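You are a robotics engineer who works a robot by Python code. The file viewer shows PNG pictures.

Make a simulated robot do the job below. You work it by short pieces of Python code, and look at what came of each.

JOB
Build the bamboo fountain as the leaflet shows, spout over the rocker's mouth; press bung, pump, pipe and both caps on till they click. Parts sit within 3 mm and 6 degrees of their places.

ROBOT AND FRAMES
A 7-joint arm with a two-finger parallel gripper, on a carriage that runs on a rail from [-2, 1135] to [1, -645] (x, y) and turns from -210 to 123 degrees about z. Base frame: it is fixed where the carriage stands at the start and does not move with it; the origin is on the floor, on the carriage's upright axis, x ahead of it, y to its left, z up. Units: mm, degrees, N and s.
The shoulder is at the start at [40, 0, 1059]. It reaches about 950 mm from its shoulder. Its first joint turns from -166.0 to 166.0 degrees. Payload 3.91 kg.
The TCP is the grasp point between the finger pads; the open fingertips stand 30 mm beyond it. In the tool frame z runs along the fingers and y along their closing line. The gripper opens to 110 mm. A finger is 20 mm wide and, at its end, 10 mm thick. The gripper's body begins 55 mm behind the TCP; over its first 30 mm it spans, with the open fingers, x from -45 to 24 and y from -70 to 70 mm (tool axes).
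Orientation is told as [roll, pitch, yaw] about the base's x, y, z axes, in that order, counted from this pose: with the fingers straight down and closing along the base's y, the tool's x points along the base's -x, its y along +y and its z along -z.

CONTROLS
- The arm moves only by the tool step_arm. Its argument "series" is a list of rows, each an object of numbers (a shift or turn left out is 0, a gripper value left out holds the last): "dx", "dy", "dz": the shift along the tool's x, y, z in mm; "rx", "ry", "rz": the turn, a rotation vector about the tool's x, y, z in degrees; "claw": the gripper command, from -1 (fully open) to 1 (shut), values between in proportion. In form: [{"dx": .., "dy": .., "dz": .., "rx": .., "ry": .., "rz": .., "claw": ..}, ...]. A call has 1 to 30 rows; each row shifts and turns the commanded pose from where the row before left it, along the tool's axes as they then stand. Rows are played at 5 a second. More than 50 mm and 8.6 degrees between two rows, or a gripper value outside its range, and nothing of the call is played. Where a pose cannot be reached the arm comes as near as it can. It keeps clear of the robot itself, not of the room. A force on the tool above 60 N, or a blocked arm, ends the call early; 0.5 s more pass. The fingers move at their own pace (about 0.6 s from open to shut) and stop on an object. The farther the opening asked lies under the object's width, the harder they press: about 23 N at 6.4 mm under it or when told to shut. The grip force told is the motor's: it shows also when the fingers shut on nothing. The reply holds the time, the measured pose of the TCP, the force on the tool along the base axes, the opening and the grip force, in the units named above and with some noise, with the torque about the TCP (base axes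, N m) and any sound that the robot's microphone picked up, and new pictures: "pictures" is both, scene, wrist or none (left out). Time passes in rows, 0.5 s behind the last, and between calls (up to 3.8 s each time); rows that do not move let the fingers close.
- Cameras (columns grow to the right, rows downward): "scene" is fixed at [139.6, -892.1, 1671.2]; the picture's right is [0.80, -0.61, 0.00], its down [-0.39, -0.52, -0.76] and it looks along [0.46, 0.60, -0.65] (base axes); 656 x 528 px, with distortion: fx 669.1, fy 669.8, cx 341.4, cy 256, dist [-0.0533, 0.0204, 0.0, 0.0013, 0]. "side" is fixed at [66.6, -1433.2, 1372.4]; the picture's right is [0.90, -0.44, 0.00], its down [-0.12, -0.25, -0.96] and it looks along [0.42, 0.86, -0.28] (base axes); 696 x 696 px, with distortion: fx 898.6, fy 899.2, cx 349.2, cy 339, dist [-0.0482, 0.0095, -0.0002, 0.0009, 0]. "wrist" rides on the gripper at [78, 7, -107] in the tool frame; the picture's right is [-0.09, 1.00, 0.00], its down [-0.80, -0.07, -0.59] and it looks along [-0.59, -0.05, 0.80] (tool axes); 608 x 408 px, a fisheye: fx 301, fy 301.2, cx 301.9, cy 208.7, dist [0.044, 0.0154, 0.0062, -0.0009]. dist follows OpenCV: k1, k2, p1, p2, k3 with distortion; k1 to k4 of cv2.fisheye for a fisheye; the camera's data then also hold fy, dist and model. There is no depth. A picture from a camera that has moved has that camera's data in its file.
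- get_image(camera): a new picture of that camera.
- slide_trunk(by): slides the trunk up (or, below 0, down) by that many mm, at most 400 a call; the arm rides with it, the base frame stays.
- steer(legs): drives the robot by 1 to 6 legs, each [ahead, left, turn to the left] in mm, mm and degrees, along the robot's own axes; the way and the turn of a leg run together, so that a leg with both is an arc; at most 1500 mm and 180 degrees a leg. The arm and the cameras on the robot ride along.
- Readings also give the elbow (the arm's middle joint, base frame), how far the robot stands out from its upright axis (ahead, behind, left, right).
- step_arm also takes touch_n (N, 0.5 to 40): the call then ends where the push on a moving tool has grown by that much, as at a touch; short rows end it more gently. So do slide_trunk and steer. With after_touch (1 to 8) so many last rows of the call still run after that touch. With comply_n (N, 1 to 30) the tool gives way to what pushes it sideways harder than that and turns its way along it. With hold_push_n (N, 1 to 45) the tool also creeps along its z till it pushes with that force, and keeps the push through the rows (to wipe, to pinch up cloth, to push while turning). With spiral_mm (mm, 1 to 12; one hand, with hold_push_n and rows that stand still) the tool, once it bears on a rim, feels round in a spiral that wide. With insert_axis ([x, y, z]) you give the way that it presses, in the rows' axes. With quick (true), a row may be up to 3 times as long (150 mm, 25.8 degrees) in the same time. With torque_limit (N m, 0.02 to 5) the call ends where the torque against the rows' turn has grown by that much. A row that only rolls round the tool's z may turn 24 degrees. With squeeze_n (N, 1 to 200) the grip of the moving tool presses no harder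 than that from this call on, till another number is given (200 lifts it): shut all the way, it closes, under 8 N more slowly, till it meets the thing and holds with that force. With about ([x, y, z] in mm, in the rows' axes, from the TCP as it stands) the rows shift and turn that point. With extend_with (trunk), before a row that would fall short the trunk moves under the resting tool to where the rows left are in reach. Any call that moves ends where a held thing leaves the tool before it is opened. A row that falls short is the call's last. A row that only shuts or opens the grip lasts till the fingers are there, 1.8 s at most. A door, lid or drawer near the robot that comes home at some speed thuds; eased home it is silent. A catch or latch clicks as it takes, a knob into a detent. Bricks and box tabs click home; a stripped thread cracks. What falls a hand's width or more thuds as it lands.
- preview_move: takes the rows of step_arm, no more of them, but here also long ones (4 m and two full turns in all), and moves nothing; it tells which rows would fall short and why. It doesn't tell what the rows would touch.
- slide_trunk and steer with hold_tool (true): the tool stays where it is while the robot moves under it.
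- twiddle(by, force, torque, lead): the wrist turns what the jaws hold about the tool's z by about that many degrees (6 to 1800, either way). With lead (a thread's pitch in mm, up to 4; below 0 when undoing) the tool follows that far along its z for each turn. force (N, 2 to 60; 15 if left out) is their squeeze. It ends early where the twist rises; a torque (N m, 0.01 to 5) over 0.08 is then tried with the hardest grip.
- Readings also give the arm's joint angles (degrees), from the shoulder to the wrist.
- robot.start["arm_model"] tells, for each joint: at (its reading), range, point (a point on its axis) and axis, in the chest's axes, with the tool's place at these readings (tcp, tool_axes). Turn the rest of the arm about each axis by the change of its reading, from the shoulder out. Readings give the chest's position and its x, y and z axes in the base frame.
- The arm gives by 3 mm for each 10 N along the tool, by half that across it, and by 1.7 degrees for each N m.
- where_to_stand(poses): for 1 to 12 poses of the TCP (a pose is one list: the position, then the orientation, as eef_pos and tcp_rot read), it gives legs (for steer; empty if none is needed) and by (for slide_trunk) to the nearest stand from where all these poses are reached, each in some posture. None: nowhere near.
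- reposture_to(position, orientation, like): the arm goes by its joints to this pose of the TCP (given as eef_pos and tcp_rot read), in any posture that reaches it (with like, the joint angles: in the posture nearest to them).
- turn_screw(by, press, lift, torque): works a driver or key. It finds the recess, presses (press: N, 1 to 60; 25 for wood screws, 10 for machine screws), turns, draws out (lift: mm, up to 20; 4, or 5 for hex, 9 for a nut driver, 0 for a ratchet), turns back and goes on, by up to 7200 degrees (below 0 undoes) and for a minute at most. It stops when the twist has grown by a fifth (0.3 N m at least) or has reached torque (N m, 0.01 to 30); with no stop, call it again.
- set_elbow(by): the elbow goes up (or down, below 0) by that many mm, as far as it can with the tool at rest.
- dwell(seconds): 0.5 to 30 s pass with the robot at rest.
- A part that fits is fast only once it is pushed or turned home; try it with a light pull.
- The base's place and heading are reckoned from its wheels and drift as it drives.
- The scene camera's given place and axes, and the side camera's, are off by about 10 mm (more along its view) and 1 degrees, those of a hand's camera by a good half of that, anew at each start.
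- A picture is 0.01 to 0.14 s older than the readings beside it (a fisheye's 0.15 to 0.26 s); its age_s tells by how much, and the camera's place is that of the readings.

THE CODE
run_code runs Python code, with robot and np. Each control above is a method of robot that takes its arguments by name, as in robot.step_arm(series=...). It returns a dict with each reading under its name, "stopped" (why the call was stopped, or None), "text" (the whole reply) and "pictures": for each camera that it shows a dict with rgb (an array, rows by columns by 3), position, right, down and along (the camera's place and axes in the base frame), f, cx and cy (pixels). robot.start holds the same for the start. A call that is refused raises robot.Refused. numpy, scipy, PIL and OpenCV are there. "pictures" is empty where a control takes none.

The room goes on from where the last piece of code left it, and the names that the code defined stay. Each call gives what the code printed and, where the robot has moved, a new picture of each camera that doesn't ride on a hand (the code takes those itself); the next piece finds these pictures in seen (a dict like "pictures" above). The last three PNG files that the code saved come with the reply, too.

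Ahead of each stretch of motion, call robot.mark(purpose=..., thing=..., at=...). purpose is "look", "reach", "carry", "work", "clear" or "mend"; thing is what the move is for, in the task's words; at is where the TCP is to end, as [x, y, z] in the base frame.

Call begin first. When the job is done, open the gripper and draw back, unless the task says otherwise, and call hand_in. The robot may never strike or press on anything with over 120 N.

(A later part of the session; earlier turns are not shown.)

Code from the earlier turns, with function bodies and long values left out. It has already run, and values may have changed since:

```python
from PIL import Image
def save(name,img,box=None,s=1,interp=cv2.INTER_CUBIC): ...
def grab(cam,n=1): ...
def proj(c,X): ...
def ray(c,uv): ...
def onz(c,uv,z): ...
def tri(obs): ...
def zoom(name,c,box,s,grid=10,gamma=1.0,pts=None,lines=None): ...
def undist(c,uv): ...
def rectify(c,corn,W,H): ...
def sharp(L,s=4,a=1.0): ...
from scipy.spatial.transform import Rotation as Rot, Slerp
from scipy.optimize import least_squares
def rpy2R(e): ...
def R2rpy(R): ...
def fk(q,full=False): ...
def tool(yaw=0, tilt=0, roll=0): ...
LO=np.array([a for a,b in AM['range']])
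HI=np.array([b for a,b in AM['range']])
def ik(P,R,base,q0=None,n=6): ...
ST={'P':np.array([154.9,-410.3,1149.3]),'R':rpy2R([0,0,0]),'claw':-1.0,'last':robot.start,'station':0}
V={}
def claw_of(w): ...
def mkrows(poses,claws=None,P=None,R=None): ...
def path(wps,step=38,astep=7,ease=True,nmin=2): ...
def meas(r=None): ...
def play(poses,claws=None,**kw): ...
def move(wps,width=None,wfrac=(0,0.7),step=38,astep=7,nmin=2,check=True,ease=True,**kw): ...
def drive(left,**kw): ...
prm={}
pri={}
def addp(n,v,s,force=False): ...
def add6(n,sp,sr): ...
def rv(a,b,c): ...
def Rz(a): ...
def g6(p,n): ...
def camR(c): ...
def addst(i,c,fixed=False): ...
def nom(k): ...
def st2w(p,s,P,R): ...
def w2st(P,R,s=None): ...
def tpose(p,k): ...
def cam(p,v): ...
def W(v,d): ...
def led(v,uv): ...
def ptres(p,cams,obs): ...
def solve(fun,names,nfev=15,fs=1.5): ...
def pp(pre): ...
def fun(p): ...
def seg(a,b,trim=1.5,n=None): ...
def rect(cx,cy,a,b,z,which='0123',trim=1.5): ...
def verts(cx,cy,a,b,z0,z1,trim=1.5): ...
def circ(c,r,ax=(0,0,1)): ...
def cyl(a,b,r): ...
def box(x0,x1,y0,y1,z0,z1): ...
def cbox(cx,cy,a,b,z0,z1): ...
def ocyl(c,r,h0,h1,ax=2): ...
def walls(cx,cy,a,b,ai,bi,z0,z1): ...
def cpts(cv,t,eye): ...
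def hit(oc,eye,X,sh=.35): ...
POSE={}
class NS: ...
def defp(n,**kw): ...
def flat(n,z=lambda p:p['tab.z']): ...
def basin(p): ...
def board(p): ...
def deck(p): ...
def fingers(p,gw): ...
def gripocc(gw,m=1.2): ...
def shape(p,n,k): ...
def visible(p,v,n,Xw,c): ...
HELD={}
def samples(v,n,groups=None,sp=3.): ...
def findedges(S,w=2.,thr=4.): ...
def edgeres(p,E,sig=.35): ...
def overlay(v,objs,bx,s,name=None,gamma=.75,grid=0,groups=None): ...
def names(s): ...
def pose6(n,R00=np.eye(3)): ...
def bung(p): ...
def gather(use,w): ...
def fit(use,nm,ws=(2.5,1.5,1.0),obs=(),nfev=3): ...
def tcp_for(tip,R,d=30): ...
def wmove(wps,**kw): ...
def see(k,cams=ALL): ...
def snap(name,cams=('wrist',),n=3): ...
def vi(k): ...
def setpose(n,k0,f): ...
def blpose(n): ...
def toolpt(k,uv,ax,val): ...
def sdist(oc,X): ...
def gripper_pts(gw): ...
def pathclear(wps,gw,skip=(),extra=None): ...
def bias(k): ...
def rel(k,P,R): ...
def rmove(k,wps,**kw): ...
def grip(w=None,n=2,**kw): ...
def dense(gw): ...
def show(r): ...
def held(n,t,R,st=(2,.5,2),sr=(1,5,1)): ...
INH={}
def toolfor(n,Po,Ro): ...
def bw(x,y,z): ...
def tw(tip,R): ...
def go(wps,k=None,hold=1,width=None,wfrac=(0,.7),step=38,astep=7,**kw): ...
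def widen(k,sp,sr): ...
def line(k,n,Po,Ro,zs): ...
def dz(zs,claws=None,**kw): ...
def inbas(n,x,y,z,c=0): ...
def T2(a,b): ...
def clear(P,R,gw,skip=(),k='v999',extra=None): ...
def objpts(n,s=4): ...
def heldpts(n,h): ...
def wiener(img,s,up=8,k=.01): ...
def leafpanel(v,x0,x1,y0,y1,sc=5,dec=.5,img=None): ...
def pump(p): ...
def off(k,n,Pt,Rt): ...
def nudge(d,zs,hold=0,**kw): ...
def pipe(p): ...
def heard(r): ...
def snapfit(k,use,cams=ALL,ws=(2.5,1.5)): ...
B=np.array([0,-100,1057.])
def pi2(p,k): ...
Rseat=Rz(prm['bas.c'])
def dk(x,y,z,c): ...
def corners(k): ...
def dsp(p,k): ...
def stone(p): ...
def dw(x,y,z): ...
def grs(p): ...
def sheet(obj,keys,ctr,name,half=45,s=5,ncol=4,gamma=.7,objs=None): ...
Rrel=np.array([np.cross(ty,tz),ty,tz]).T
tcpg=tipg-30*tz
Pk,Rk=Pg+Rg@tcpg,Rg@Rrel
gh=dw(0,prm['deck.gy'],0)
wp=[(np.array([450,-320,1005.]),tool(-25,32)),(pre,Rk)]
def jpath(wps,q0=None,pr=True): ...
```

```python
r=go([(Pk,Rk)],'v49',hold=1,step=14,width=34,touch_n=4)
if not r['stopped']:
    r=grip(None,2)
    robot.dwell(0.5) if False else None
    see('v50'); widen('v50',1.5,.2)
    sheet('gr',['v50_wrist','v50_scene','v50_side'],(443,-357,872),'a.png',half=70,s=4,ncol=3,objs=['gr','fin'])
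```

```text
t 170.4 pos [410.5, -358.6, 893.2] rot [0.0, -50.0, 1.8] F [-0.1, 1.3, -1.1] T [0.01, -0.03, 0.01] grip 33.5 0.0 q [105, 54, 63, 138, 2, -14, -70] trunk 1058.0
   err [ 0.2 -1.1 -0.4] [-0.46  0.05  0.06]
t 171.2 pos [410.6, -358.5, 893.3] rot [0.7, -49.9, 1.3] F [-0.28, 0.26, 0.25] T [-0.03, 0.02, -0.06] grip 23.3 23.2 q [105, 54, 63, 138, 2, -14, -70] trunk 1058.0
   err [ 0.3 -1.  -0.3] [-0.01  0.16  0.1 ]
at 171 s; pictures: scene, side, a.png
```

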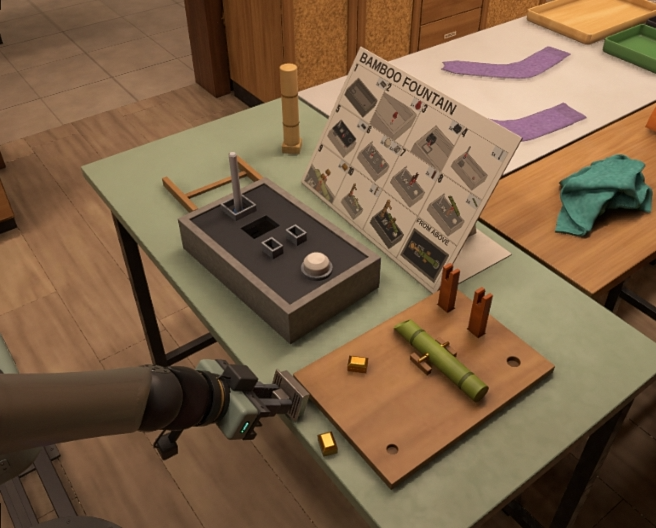

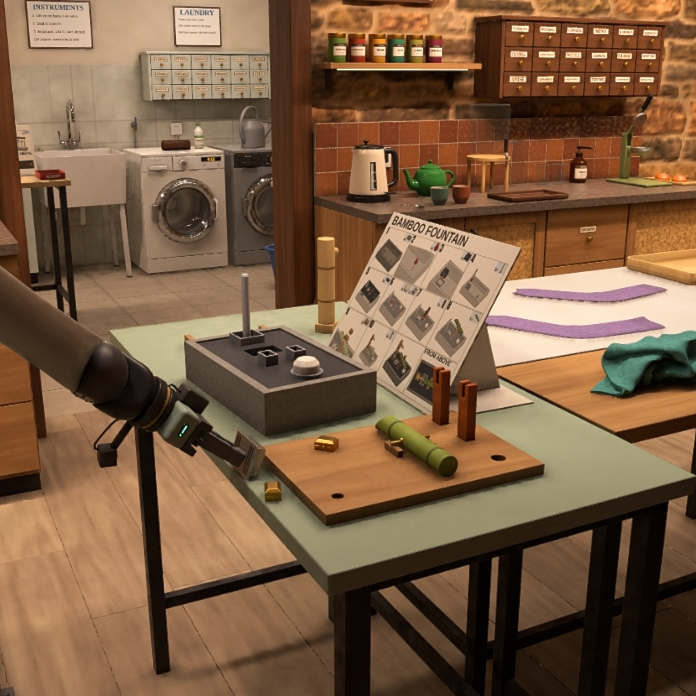

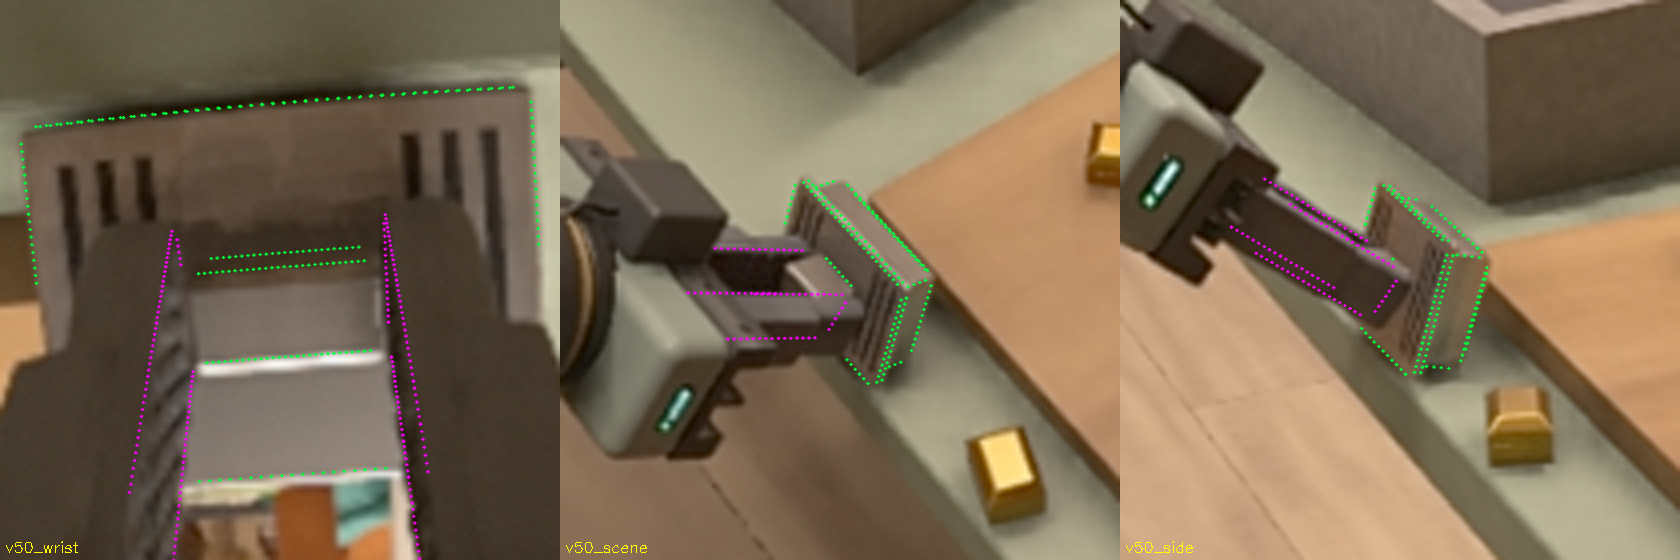

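```python
fit({'v50_wrist':'gr:ft,ht','v50_scene':'fin','v50_side':'fin'},'v50.x v50.y v50.z',ws=(2,1.5,1))
P,R=tpose(prm,'v50'); Pg,Rg=POSE['gr'](prm,'v49')
setpose('gr',51,held('hg',R.T@(Pg-P),R.T@Rg,st=(1,.5,1),sr=(.7,2,.7)))
print(INH['hg'](prm)[0], -Rrel.T@tcpg)
Rog=Rseat@Rz(180)
Pp,Rp=toolfor('hg',gh,Rog); print(Pp,R2rpy(Rp))
wp=[(P+[-5,3,45],R),(np.array([470,-260,1020.]),tool(-28,26)),(np.array([570,-110,1025.]),tool(-72,-12)),(Pp+[0,0,45],Rp),(Pp+[0,0,25],Rp)]
print(pathclear(wp,24,skip=('gr',)), pathclear(wp,24,skip=('gr',),extra=heldpts('gr','hg')))
_=jpath(wp,q0=ST['last']['joint angles'])
```

```text
w 2 n 109 mad 0.43
w 1.5 n 109 mad 0.45
w 1 n 108 mad 0.44
[-6.56  0.03 38.54] [-5.24  0.   36.98]
[594.09 -58.53 954.62] [  0.16  22.11 -84.9 ]
{'table': 24.1, 'deck': 31.6} {'table': 6.4, 'brd': 18.4, 'bas': 39.6, 'deck': 6.8, 'pipe': 33.2, 'pump': 37.0}
[107.  52.  65. 138.   3. -11. -69.] 0.0
[110.  48.  69. 138.   5.  -8. -67.] 0.0
[108.  37.  71. 139.  12.  -6. -61.] 0.0
[103.  26.  70. 138.  20.  -3. -55.] 0.0
[ 92.  15.  61. 136.  26.   2. -46.] 0.0
[ 62.   8.  36. 133.   8.   8. -16.] 0.1
[ 45.   7.  25. 129. -15.  16.  16.] 0.0
[ 39.   9.  23. 125. -21.  24.  30.] 0.0
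[ 36.  11.  23. 121. -19.  30.  36.] 0.0
[ 34.  13.  23. 117. -17.  37.  42.] 0.0
[ 31.  16.  24. 113. -15.  42.  47.] 0.0
[ 29.  19.  24. 108. -13.  48.  52.] 0.0
[ 28.  22.  24. 104. -10.  53.  56.] 0.0
[ 26.  25.  24. 100.  -7.  57.  61.] 0.0
[24. 27. 24. 96. -4. 61. 66.] 0.0
[23. 30. 24. 92. -1. 64. 71.] 0.0
[22. 32. 25. 90.  3. 64. 75.] 0.0
[21. 35. 25. 89.  6. 61. 79.] 0.0
[22. 36. 26. 90.  9. 59. 80.] 0.0
[21. 37. 25. 91.  8. 57. 80.] 0.0
at 171 s; pictures: none, as the robot has not moved
```

```python
robot.mark(purpose='carry',thing='grate',at=list(Pp.round()))
r=go(wp,None,hold=3)
see('v51'); HELD['v51']='gr'; widen('v51',1.5,.2)
overlay('v51_wrist',['deck','gr','pipe'],(150,0,460,280),4,'a.png')
sheet('gr',['v51_scene','v51_side'],gh,'b.png',half=50,s=7,ncol=2,objs=['gr','deck','fin'])
```

```text
t 176.4 pos [592.2, -60.8, 978.8] rot [0.0, 21.9, -84.7] F [0.32, -0.09, -0.81] T [0.01, -0.02, 0.0] grip 23.3 22.8 q [10, 35, 10, 92, 19, 58, 72] trunk 1058.6
   err [-2.4 -1.  -0.7] [-0.22  0.13  0.28]
at 176 s; pictures: scene, side, a.png, b.png
```

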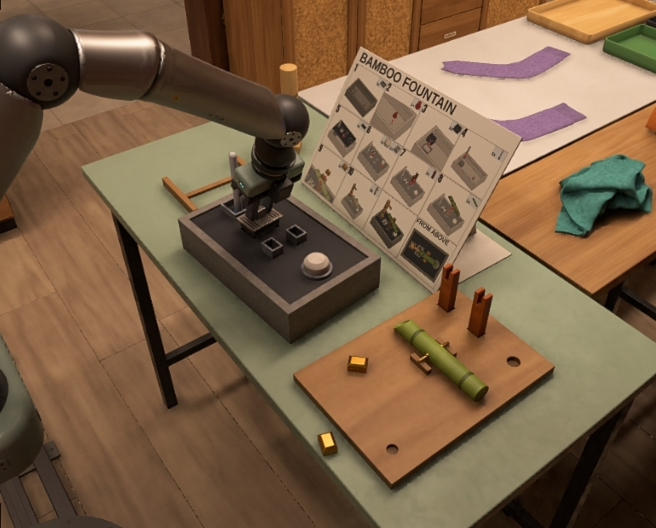

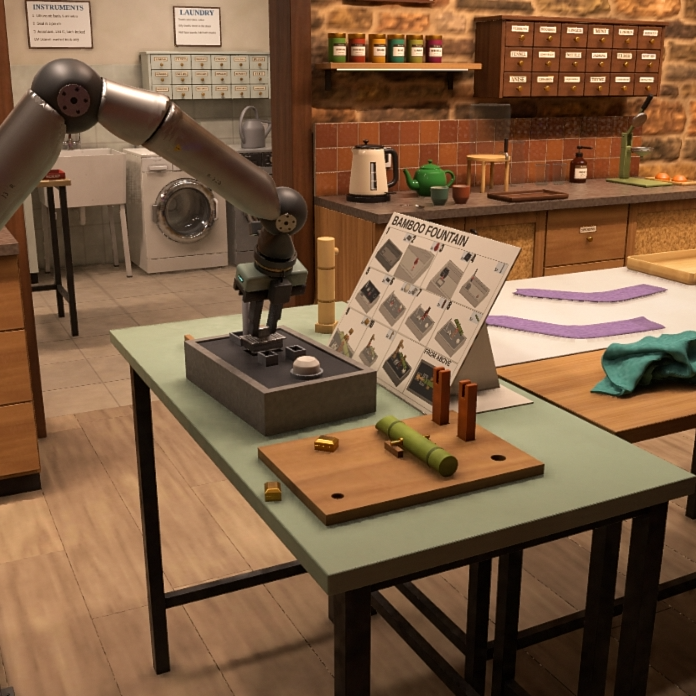

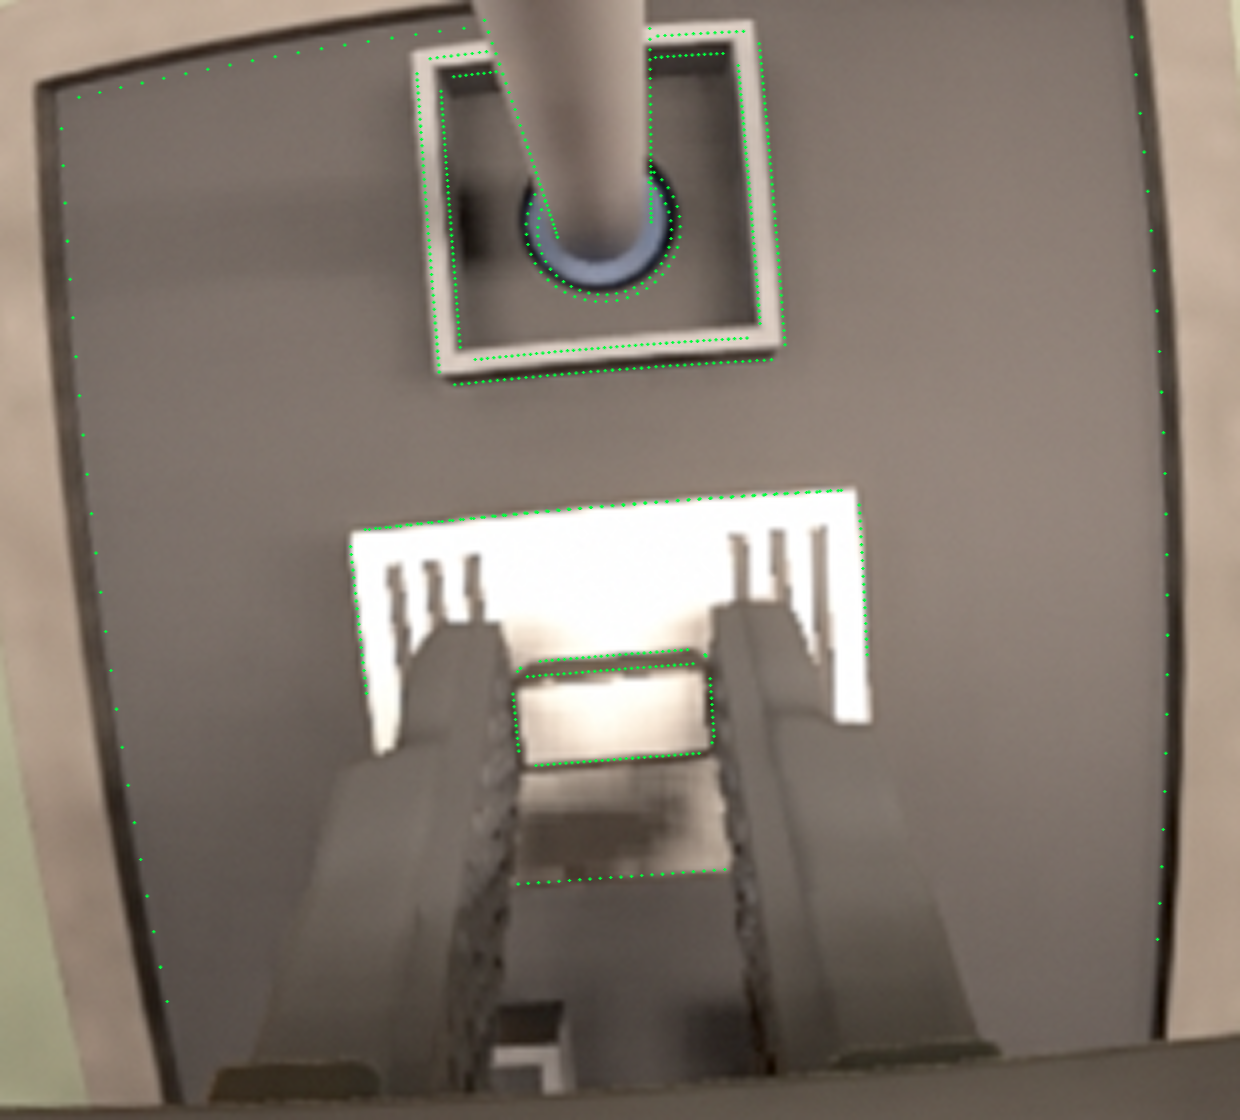

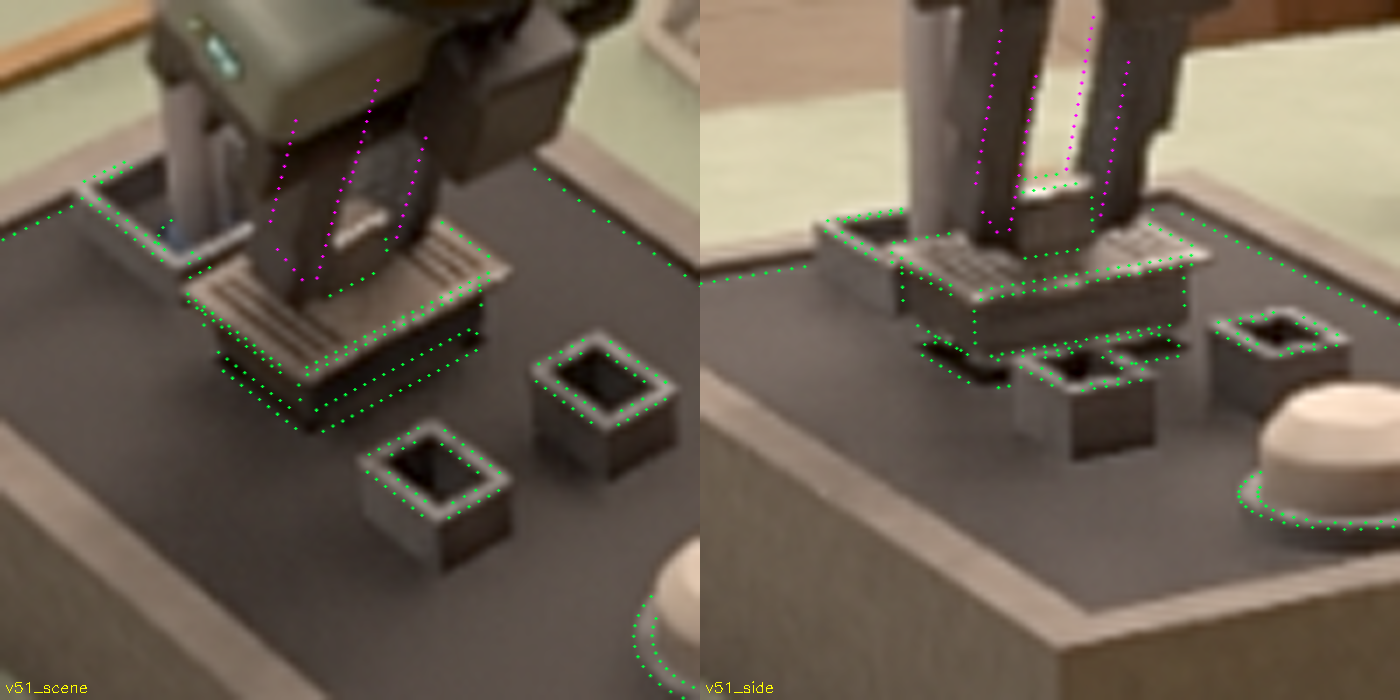

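```python
V6=lambda k:' '.join(k+'.'+c for c in 'xyzabc')
prm['v51.y']+=1.0; prm['v51.x']+=0.5
fit({'v51_wrist':'deck:po,pi,hole bas'},V6('v51'),ws=(3,2,1.5))
fit({'v51_wrist':'deck gr:ft,ht bas','v51_scene':'gr fin','v51_side':'gr fin'},V6('v51')+' hg',ws=(2,1.5,1)); pp('v51 hg')
off('v51','gr',gh,Rog)
overlay('v51_wrist',['deck','gr','pipe','bas'],(130,0,480,280),4,'a.png')
sheet('gr',['v51_scene','v51_side'],gh,'b.png',half=50,s=7,ncol=2,objs=['gr','deck','fin'])
```

```text
w 3 n 288 mad 0.48
w 2 n 264 mad 0.45
w 1.5 n 249 mad 0.4
w 2 n 522 mad 0.54
w 1.5 n 512 mad 0.52
w 1 n 503 mad 0.51
v51 x=0.09(0.11) y=1.51(0.10) z=-0.81(0.09) a=0.00(0.07) b=-0.28(0.06) c=0.00(0.04)
hg x=-6.91(0.07) y=0.24(0.05) z=38.88(0.10) a=1.09(0.17) b=-1.00(0.20) c=0.01(0.17)
v51 offset [ 1.74  0.32 23.16] rot [ 1.26 -0.94  0.73] bias [-1.95 -0.13 -1.36]
at 176 s; pictures: a.png, b.png
```

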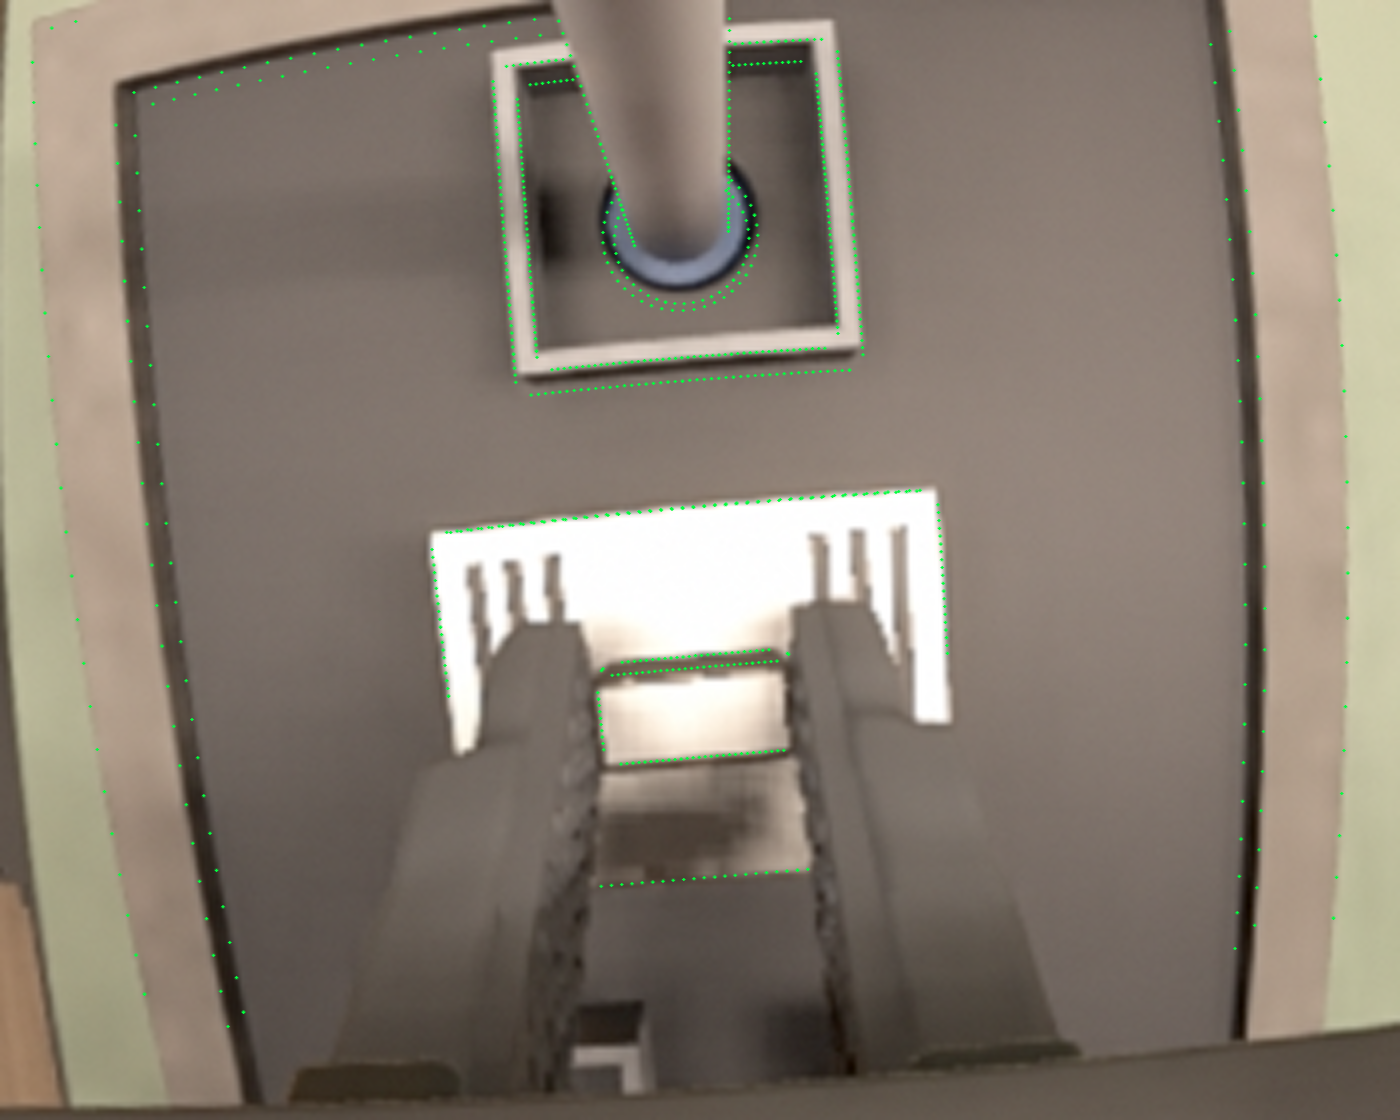

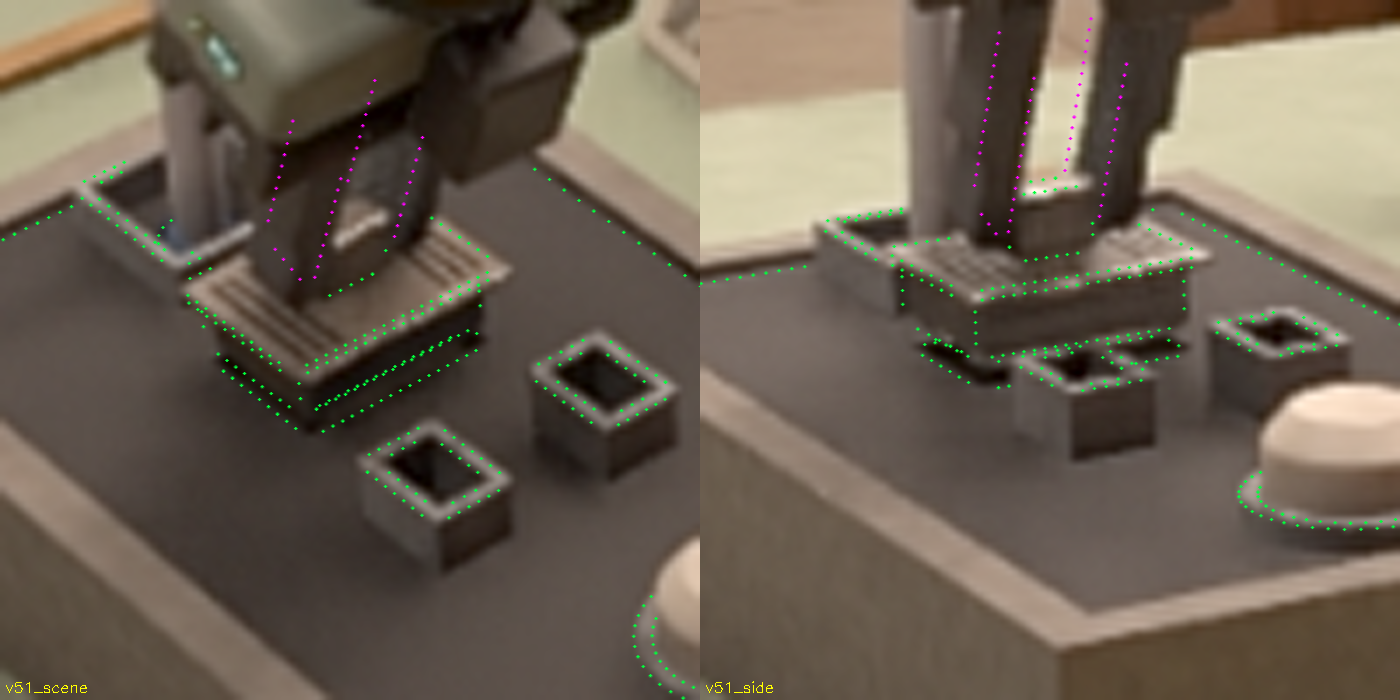

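```python
for c in 'xyzabc': prm['v51.'+c]=0
prm['v51.y']=-1.2
for c in 'abc': prm['hg.'+c]=0
pri['hg.a']=(0,.3); pri['hg.c']=(0,.3)
fit({'v51_wrist':'deck:po,pi,hole'},'v51.x v51.y v51.z',ws=(2,1.5))
fit({'v51_wrist':'deck bas'},V6('v51'),ws=(2,1.5))
fit({'v51_wrist':'deck gr:ft,ht bas','v51_scene':'gr fin','v51_side':'gr fin'},V6('v51')+' hg',ws=(2,1.5,1)); pp('v51 hg')
off('v51','gr',gh,Rog)
overlay('v51_wrist',['deck','gr','pipe','bas'],(130,0,480,280),4,'a.png')
sheet('gr',['v51_scene','v51_side'],gh,'b.png',half=50,s=7,ncol=2,objs=['gr','deck','fin'])
```

```text
w 2 n 194 mad 0.55
w 1.5 n 195 mad 0.56
w 2 n 367 mad 0.5
w 1.5 n 367 mad 0.51
w 2 n 591 mad 0.55
w 1.5 n 584 mad 0.52
w 1 n 574 mad 0.52
v51 x=0.30(0.11) y=-1.38(0.08) z=-0.80(0.09) a=0.02(0.07) b=-0.27(0.06) c=-0.05(0.04)
hg x=-6.79(0.07) y=0.26(0.05) z=38.65(0.10) a=0.70(0.15) b=-1.17(0.20) c=-0.10(0.15)
v51 offset [ 1.77  3.17 23.44] rot [ 1.41 -0.54  0.63] bias [-1.74 -3.01 -1.35]
at 176 s; pictures: a.png, b.png
```

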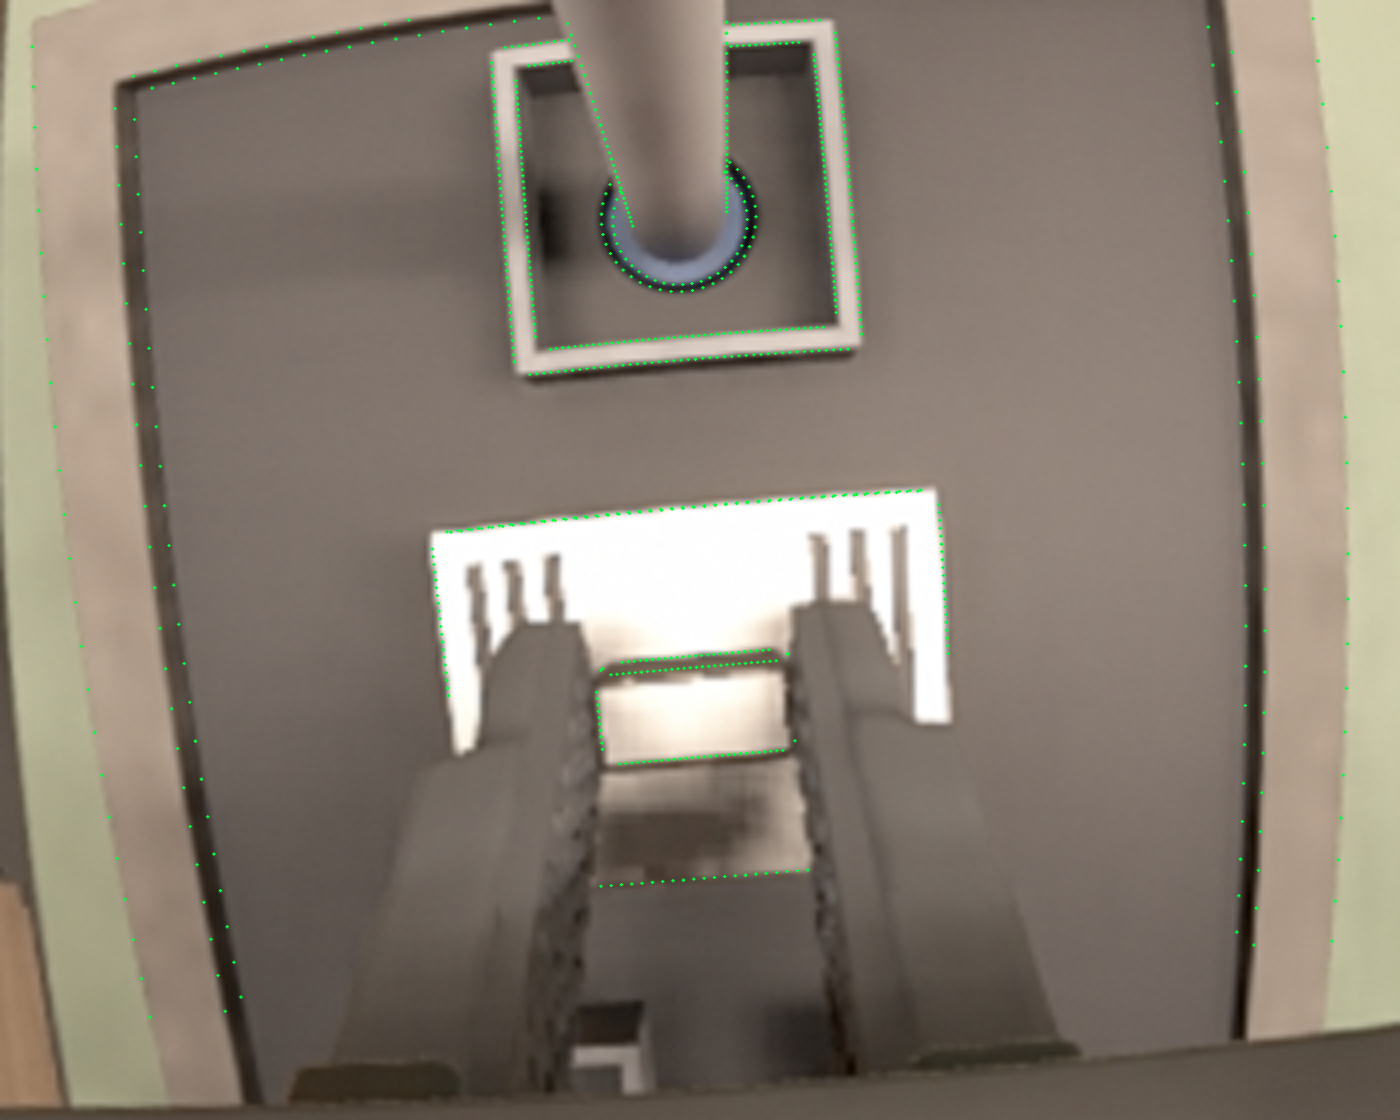

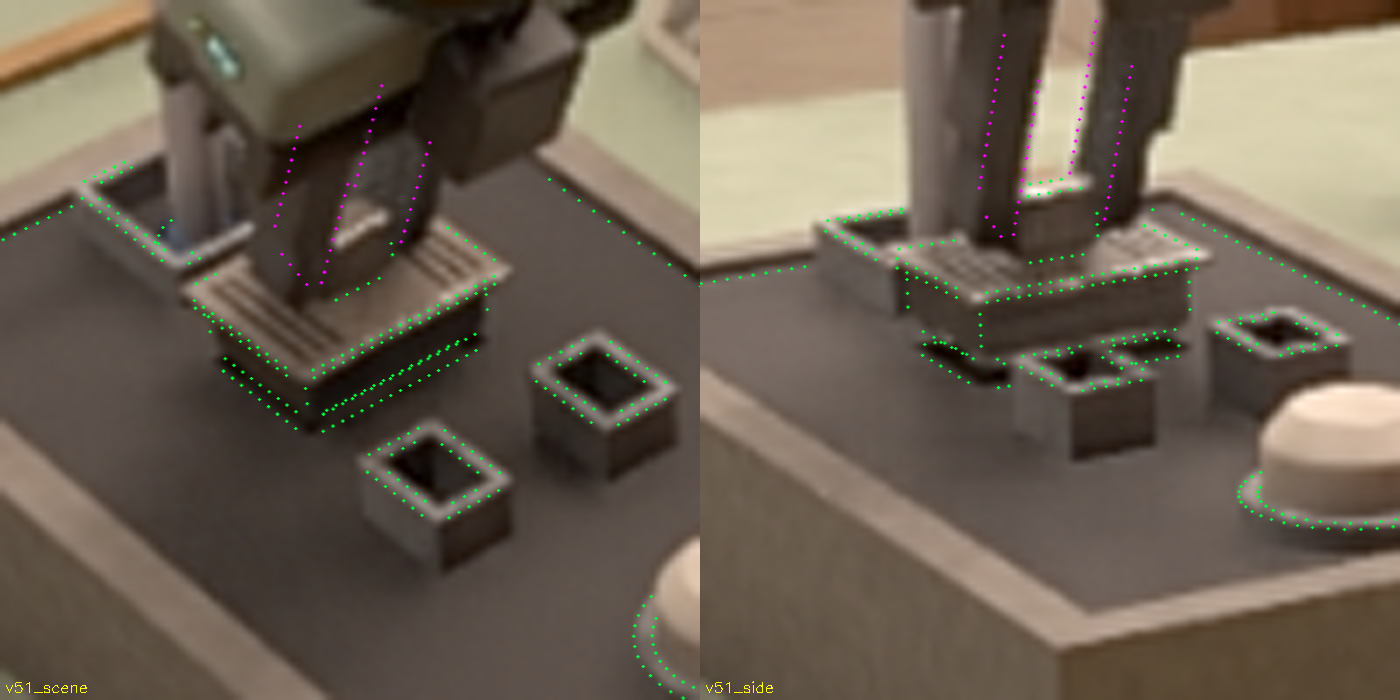

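```python
r=play(line('v51','hg',gh,Rog,[22.5,20.5,20.5,20.5,20.5]),touch_n=3)
see('v52'); HELD['v52']='gr'; widen('v52',1.5,.2)
for c in 'xyzabc': prm['v52.'+c]=prm['v51.'+c]
fit({'v52_wrist':'deck bas'},V6('v52'),ws=(2,1.5,1))
off('v52','gr',gh,Rog)
overlay('v52_wrist',['deck','gr','pipe','bas'],(130,0,480,280),3,'a.png')
```

```text
t 177.6 pos [594.5, -57.9, 975.2] rot [0.9, 23.4, -85.2] F [0.17, 0.12, -0.5] T [0.02, -0.02, 0.02] grip 23.3 23.1 q [11, 35, 11, 92, 21, 57, 71] trunk 1058.6
   err [-1.2 -0.5 -1.2] [-0.11 -0.14  0.07]
w 2 n 378 mad 0.52
w 1.5 n 381 mad 0.52
w 1 n 381 mad 0.52
v52 offset [-0.74 -0.53 20.53] rot [-0.14  0.31 -0.26] bias [-1.29 -2.53 -1.34]
at 178 s; pictures: scene, side, a.png
```

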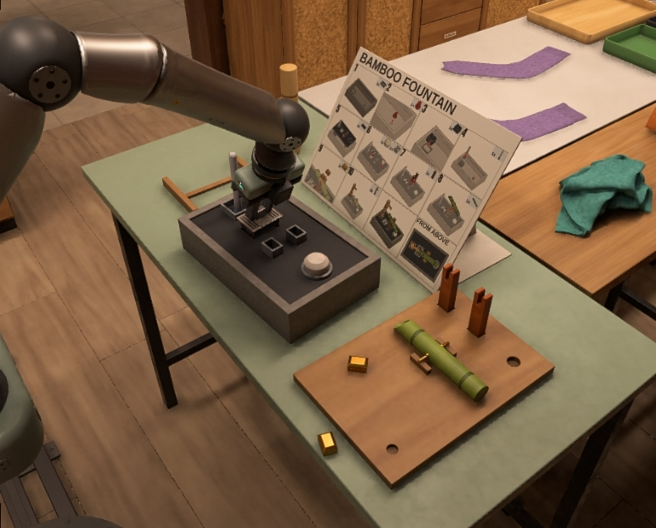

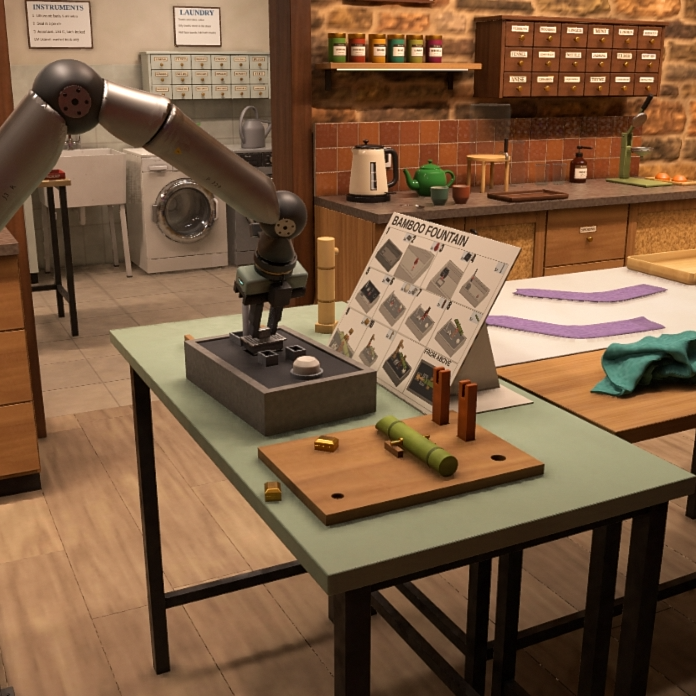

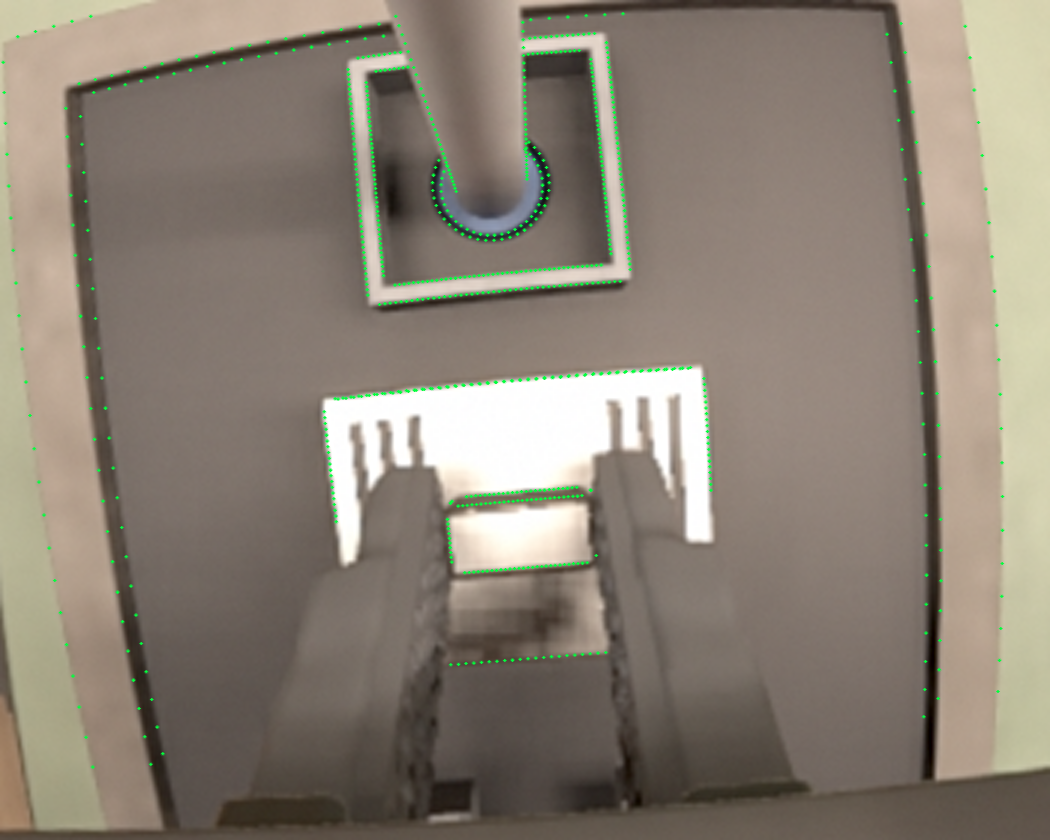

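```python
r=nudge((-0.55,-0.45),[-1.5,-3.5,-5.5,-8,-11,-14,-17,-19,-20.5,-21.5],hold=2,touch_n=5)
see('v53'); HELD['v53']='gr'; widen('v53',1.5,.2)
for c in 'xyzabc': prm['v53.'+c]=prm['v52.'+c]
fit({'v53_wrist':'deck bas'},V6('v53'),ws=(2,1.5,1))
off('v53','gr',gh,Rog)
overlay('v53_wrist',['deck','gr','pipe','bas'],(130,0,480,280),3,'a.png')
sheet('gr',['v53_scene','v53_side'],gh,'b.png',half=50,s=7,ncol=2,objs=['gr'])
```

```text
t 180.3 pos [594.5, -58.5, 954.7] rot [0.7, 23.4, -85.2] F [-0.2, -0.2, -0.3] T [-0.03, 0.01, 0.01] grip 23.2 22.5 q [11, 37, 10, 93, 21, 55, 70] trunk 1058.6
   >> stopped in row 11: the force on the tool changed by as much as was asked; the commanded pose now lies on the row's line, as far along as the tool got
w 2 n 336 mad 0.7
w 1.5 n 338 mad 0.68
w 1 n 323 mad 0.65
v53 offset [-0.73 -0.14  1.11] rot [ 0.02  0.51 -0.22] bias [-0.2  -1.75  0.92]
at 180 s; pictures: scene, side, a.png, b.png
```

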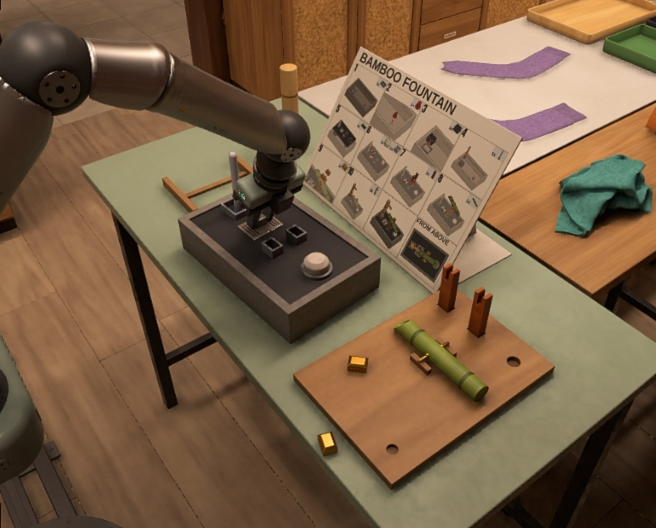

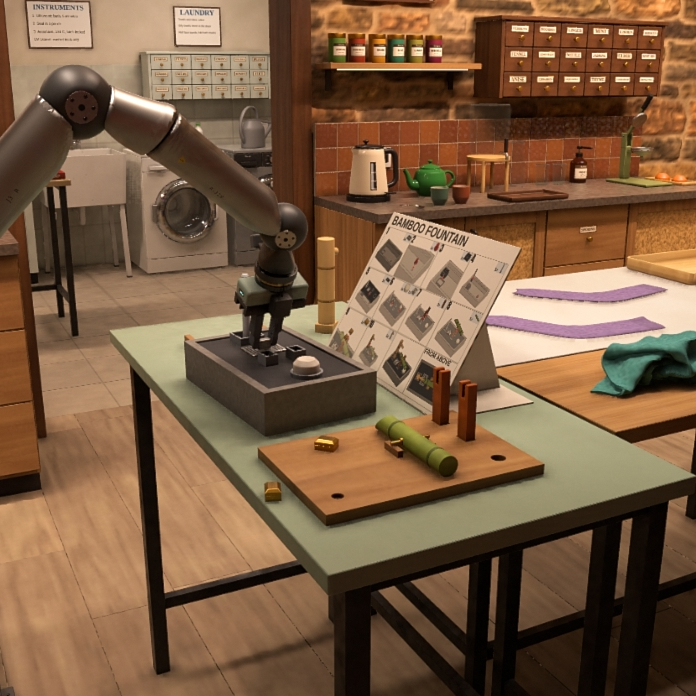

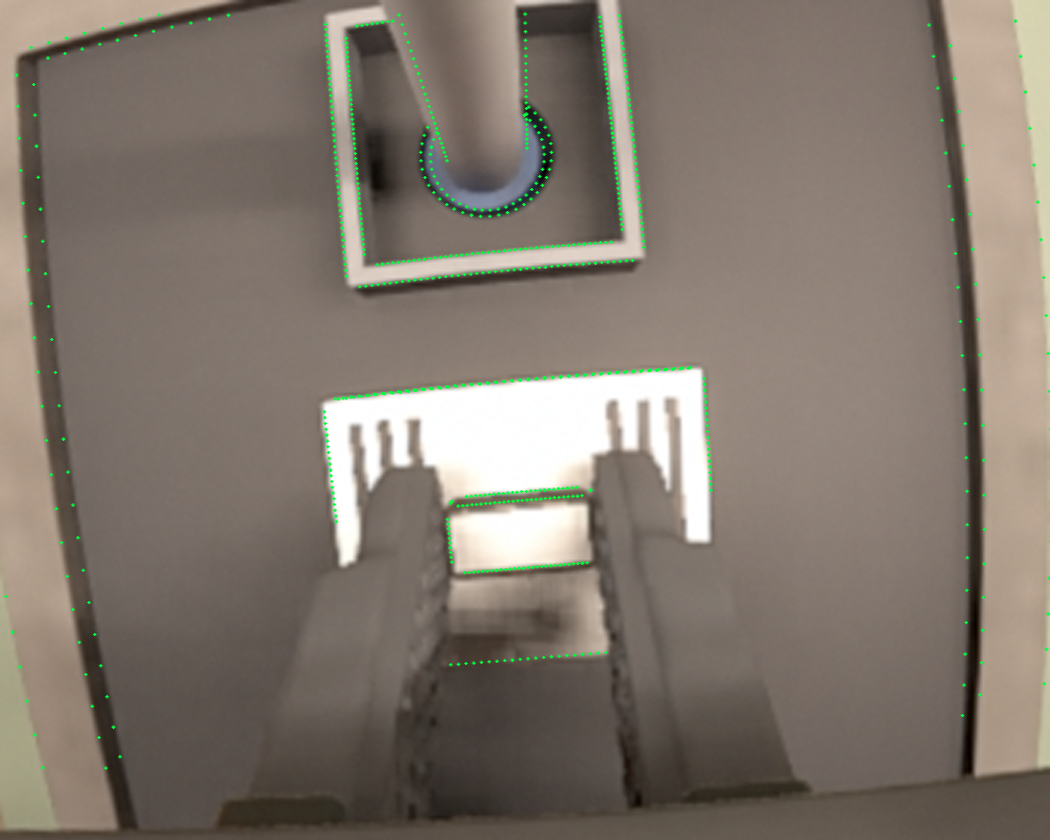

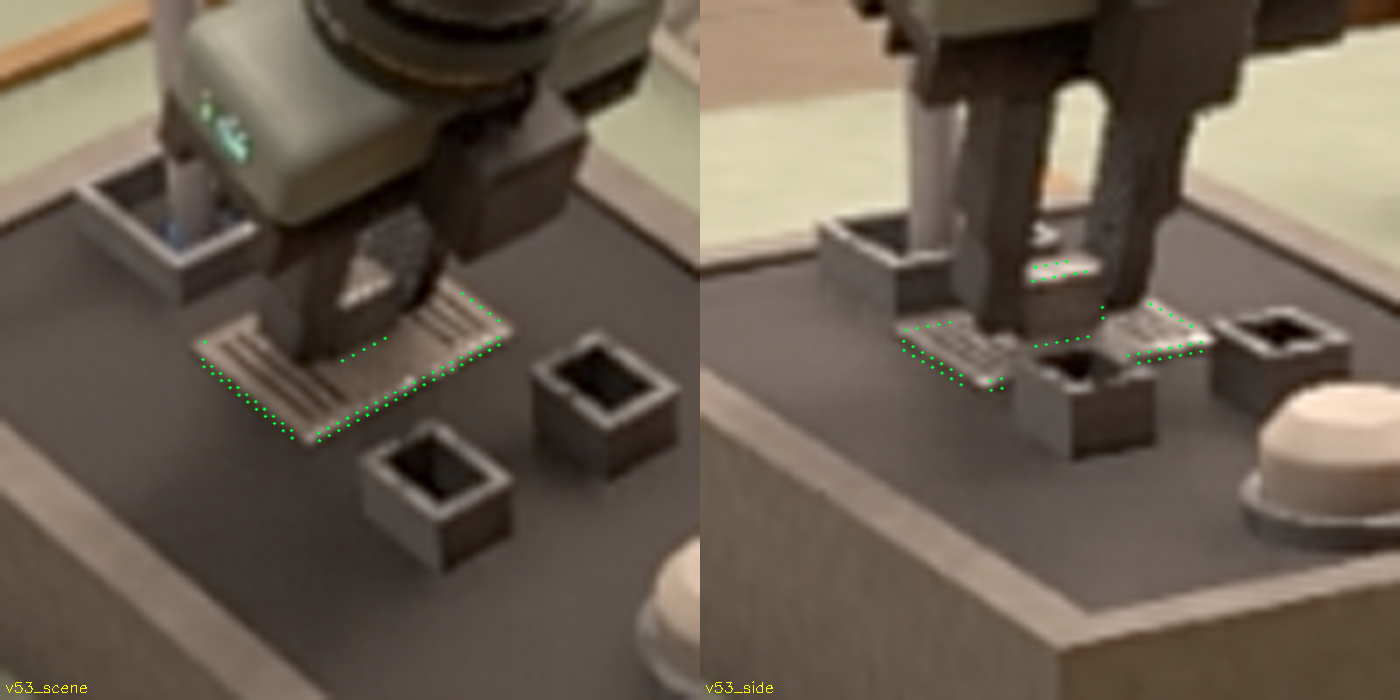

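```python
def views_of(X,maxd=420):
    o=[]
    for k in V:
        if k.endswith('wrist'):
            c=cam(prm,k); uv=proj(c,np.array([X],float))[0]; d=np.linalg.norm(c['position']-X)
            if 10<uv[0]<598 and 10<uv[1]<265 and d<maxd and (X-c['position'])@c['along']>0: o.append((k,uv.round().tolist(),round(d)))
    return o
print(views_of(np.array([764,-390,910.]),520))
a=zoom(None,V['v49_scene'],(425,255,505,345),9,10,.7); b=zoom(None,V['v49_side'],(415,358,495,448),9,10,.7)
Image.fromarray(np.hstack([a,b])).save('a.png')
zoom('b.png',V['v21_wrist'],(0,0,608,300),2.5,20,.7)
```

```text
[('v2_wrist', [116.0, 226.0], 495), ('v3_wrist', [471.0, 199.0], 444), ('v7_wrist', [584.0, 218.0], 250), ('v12_wrist', [100.0, 166.0], 478), ('v16_wrist', [439.0, 238.0], 327), ('v21_wrist', [466.0, 151.0], 236), ('v49_wrist', [290.0, 217.0], 508), ('v50_wrist', [288.0, 234.0], 477)]
at 180 s; pictures: a.png, b.png
```

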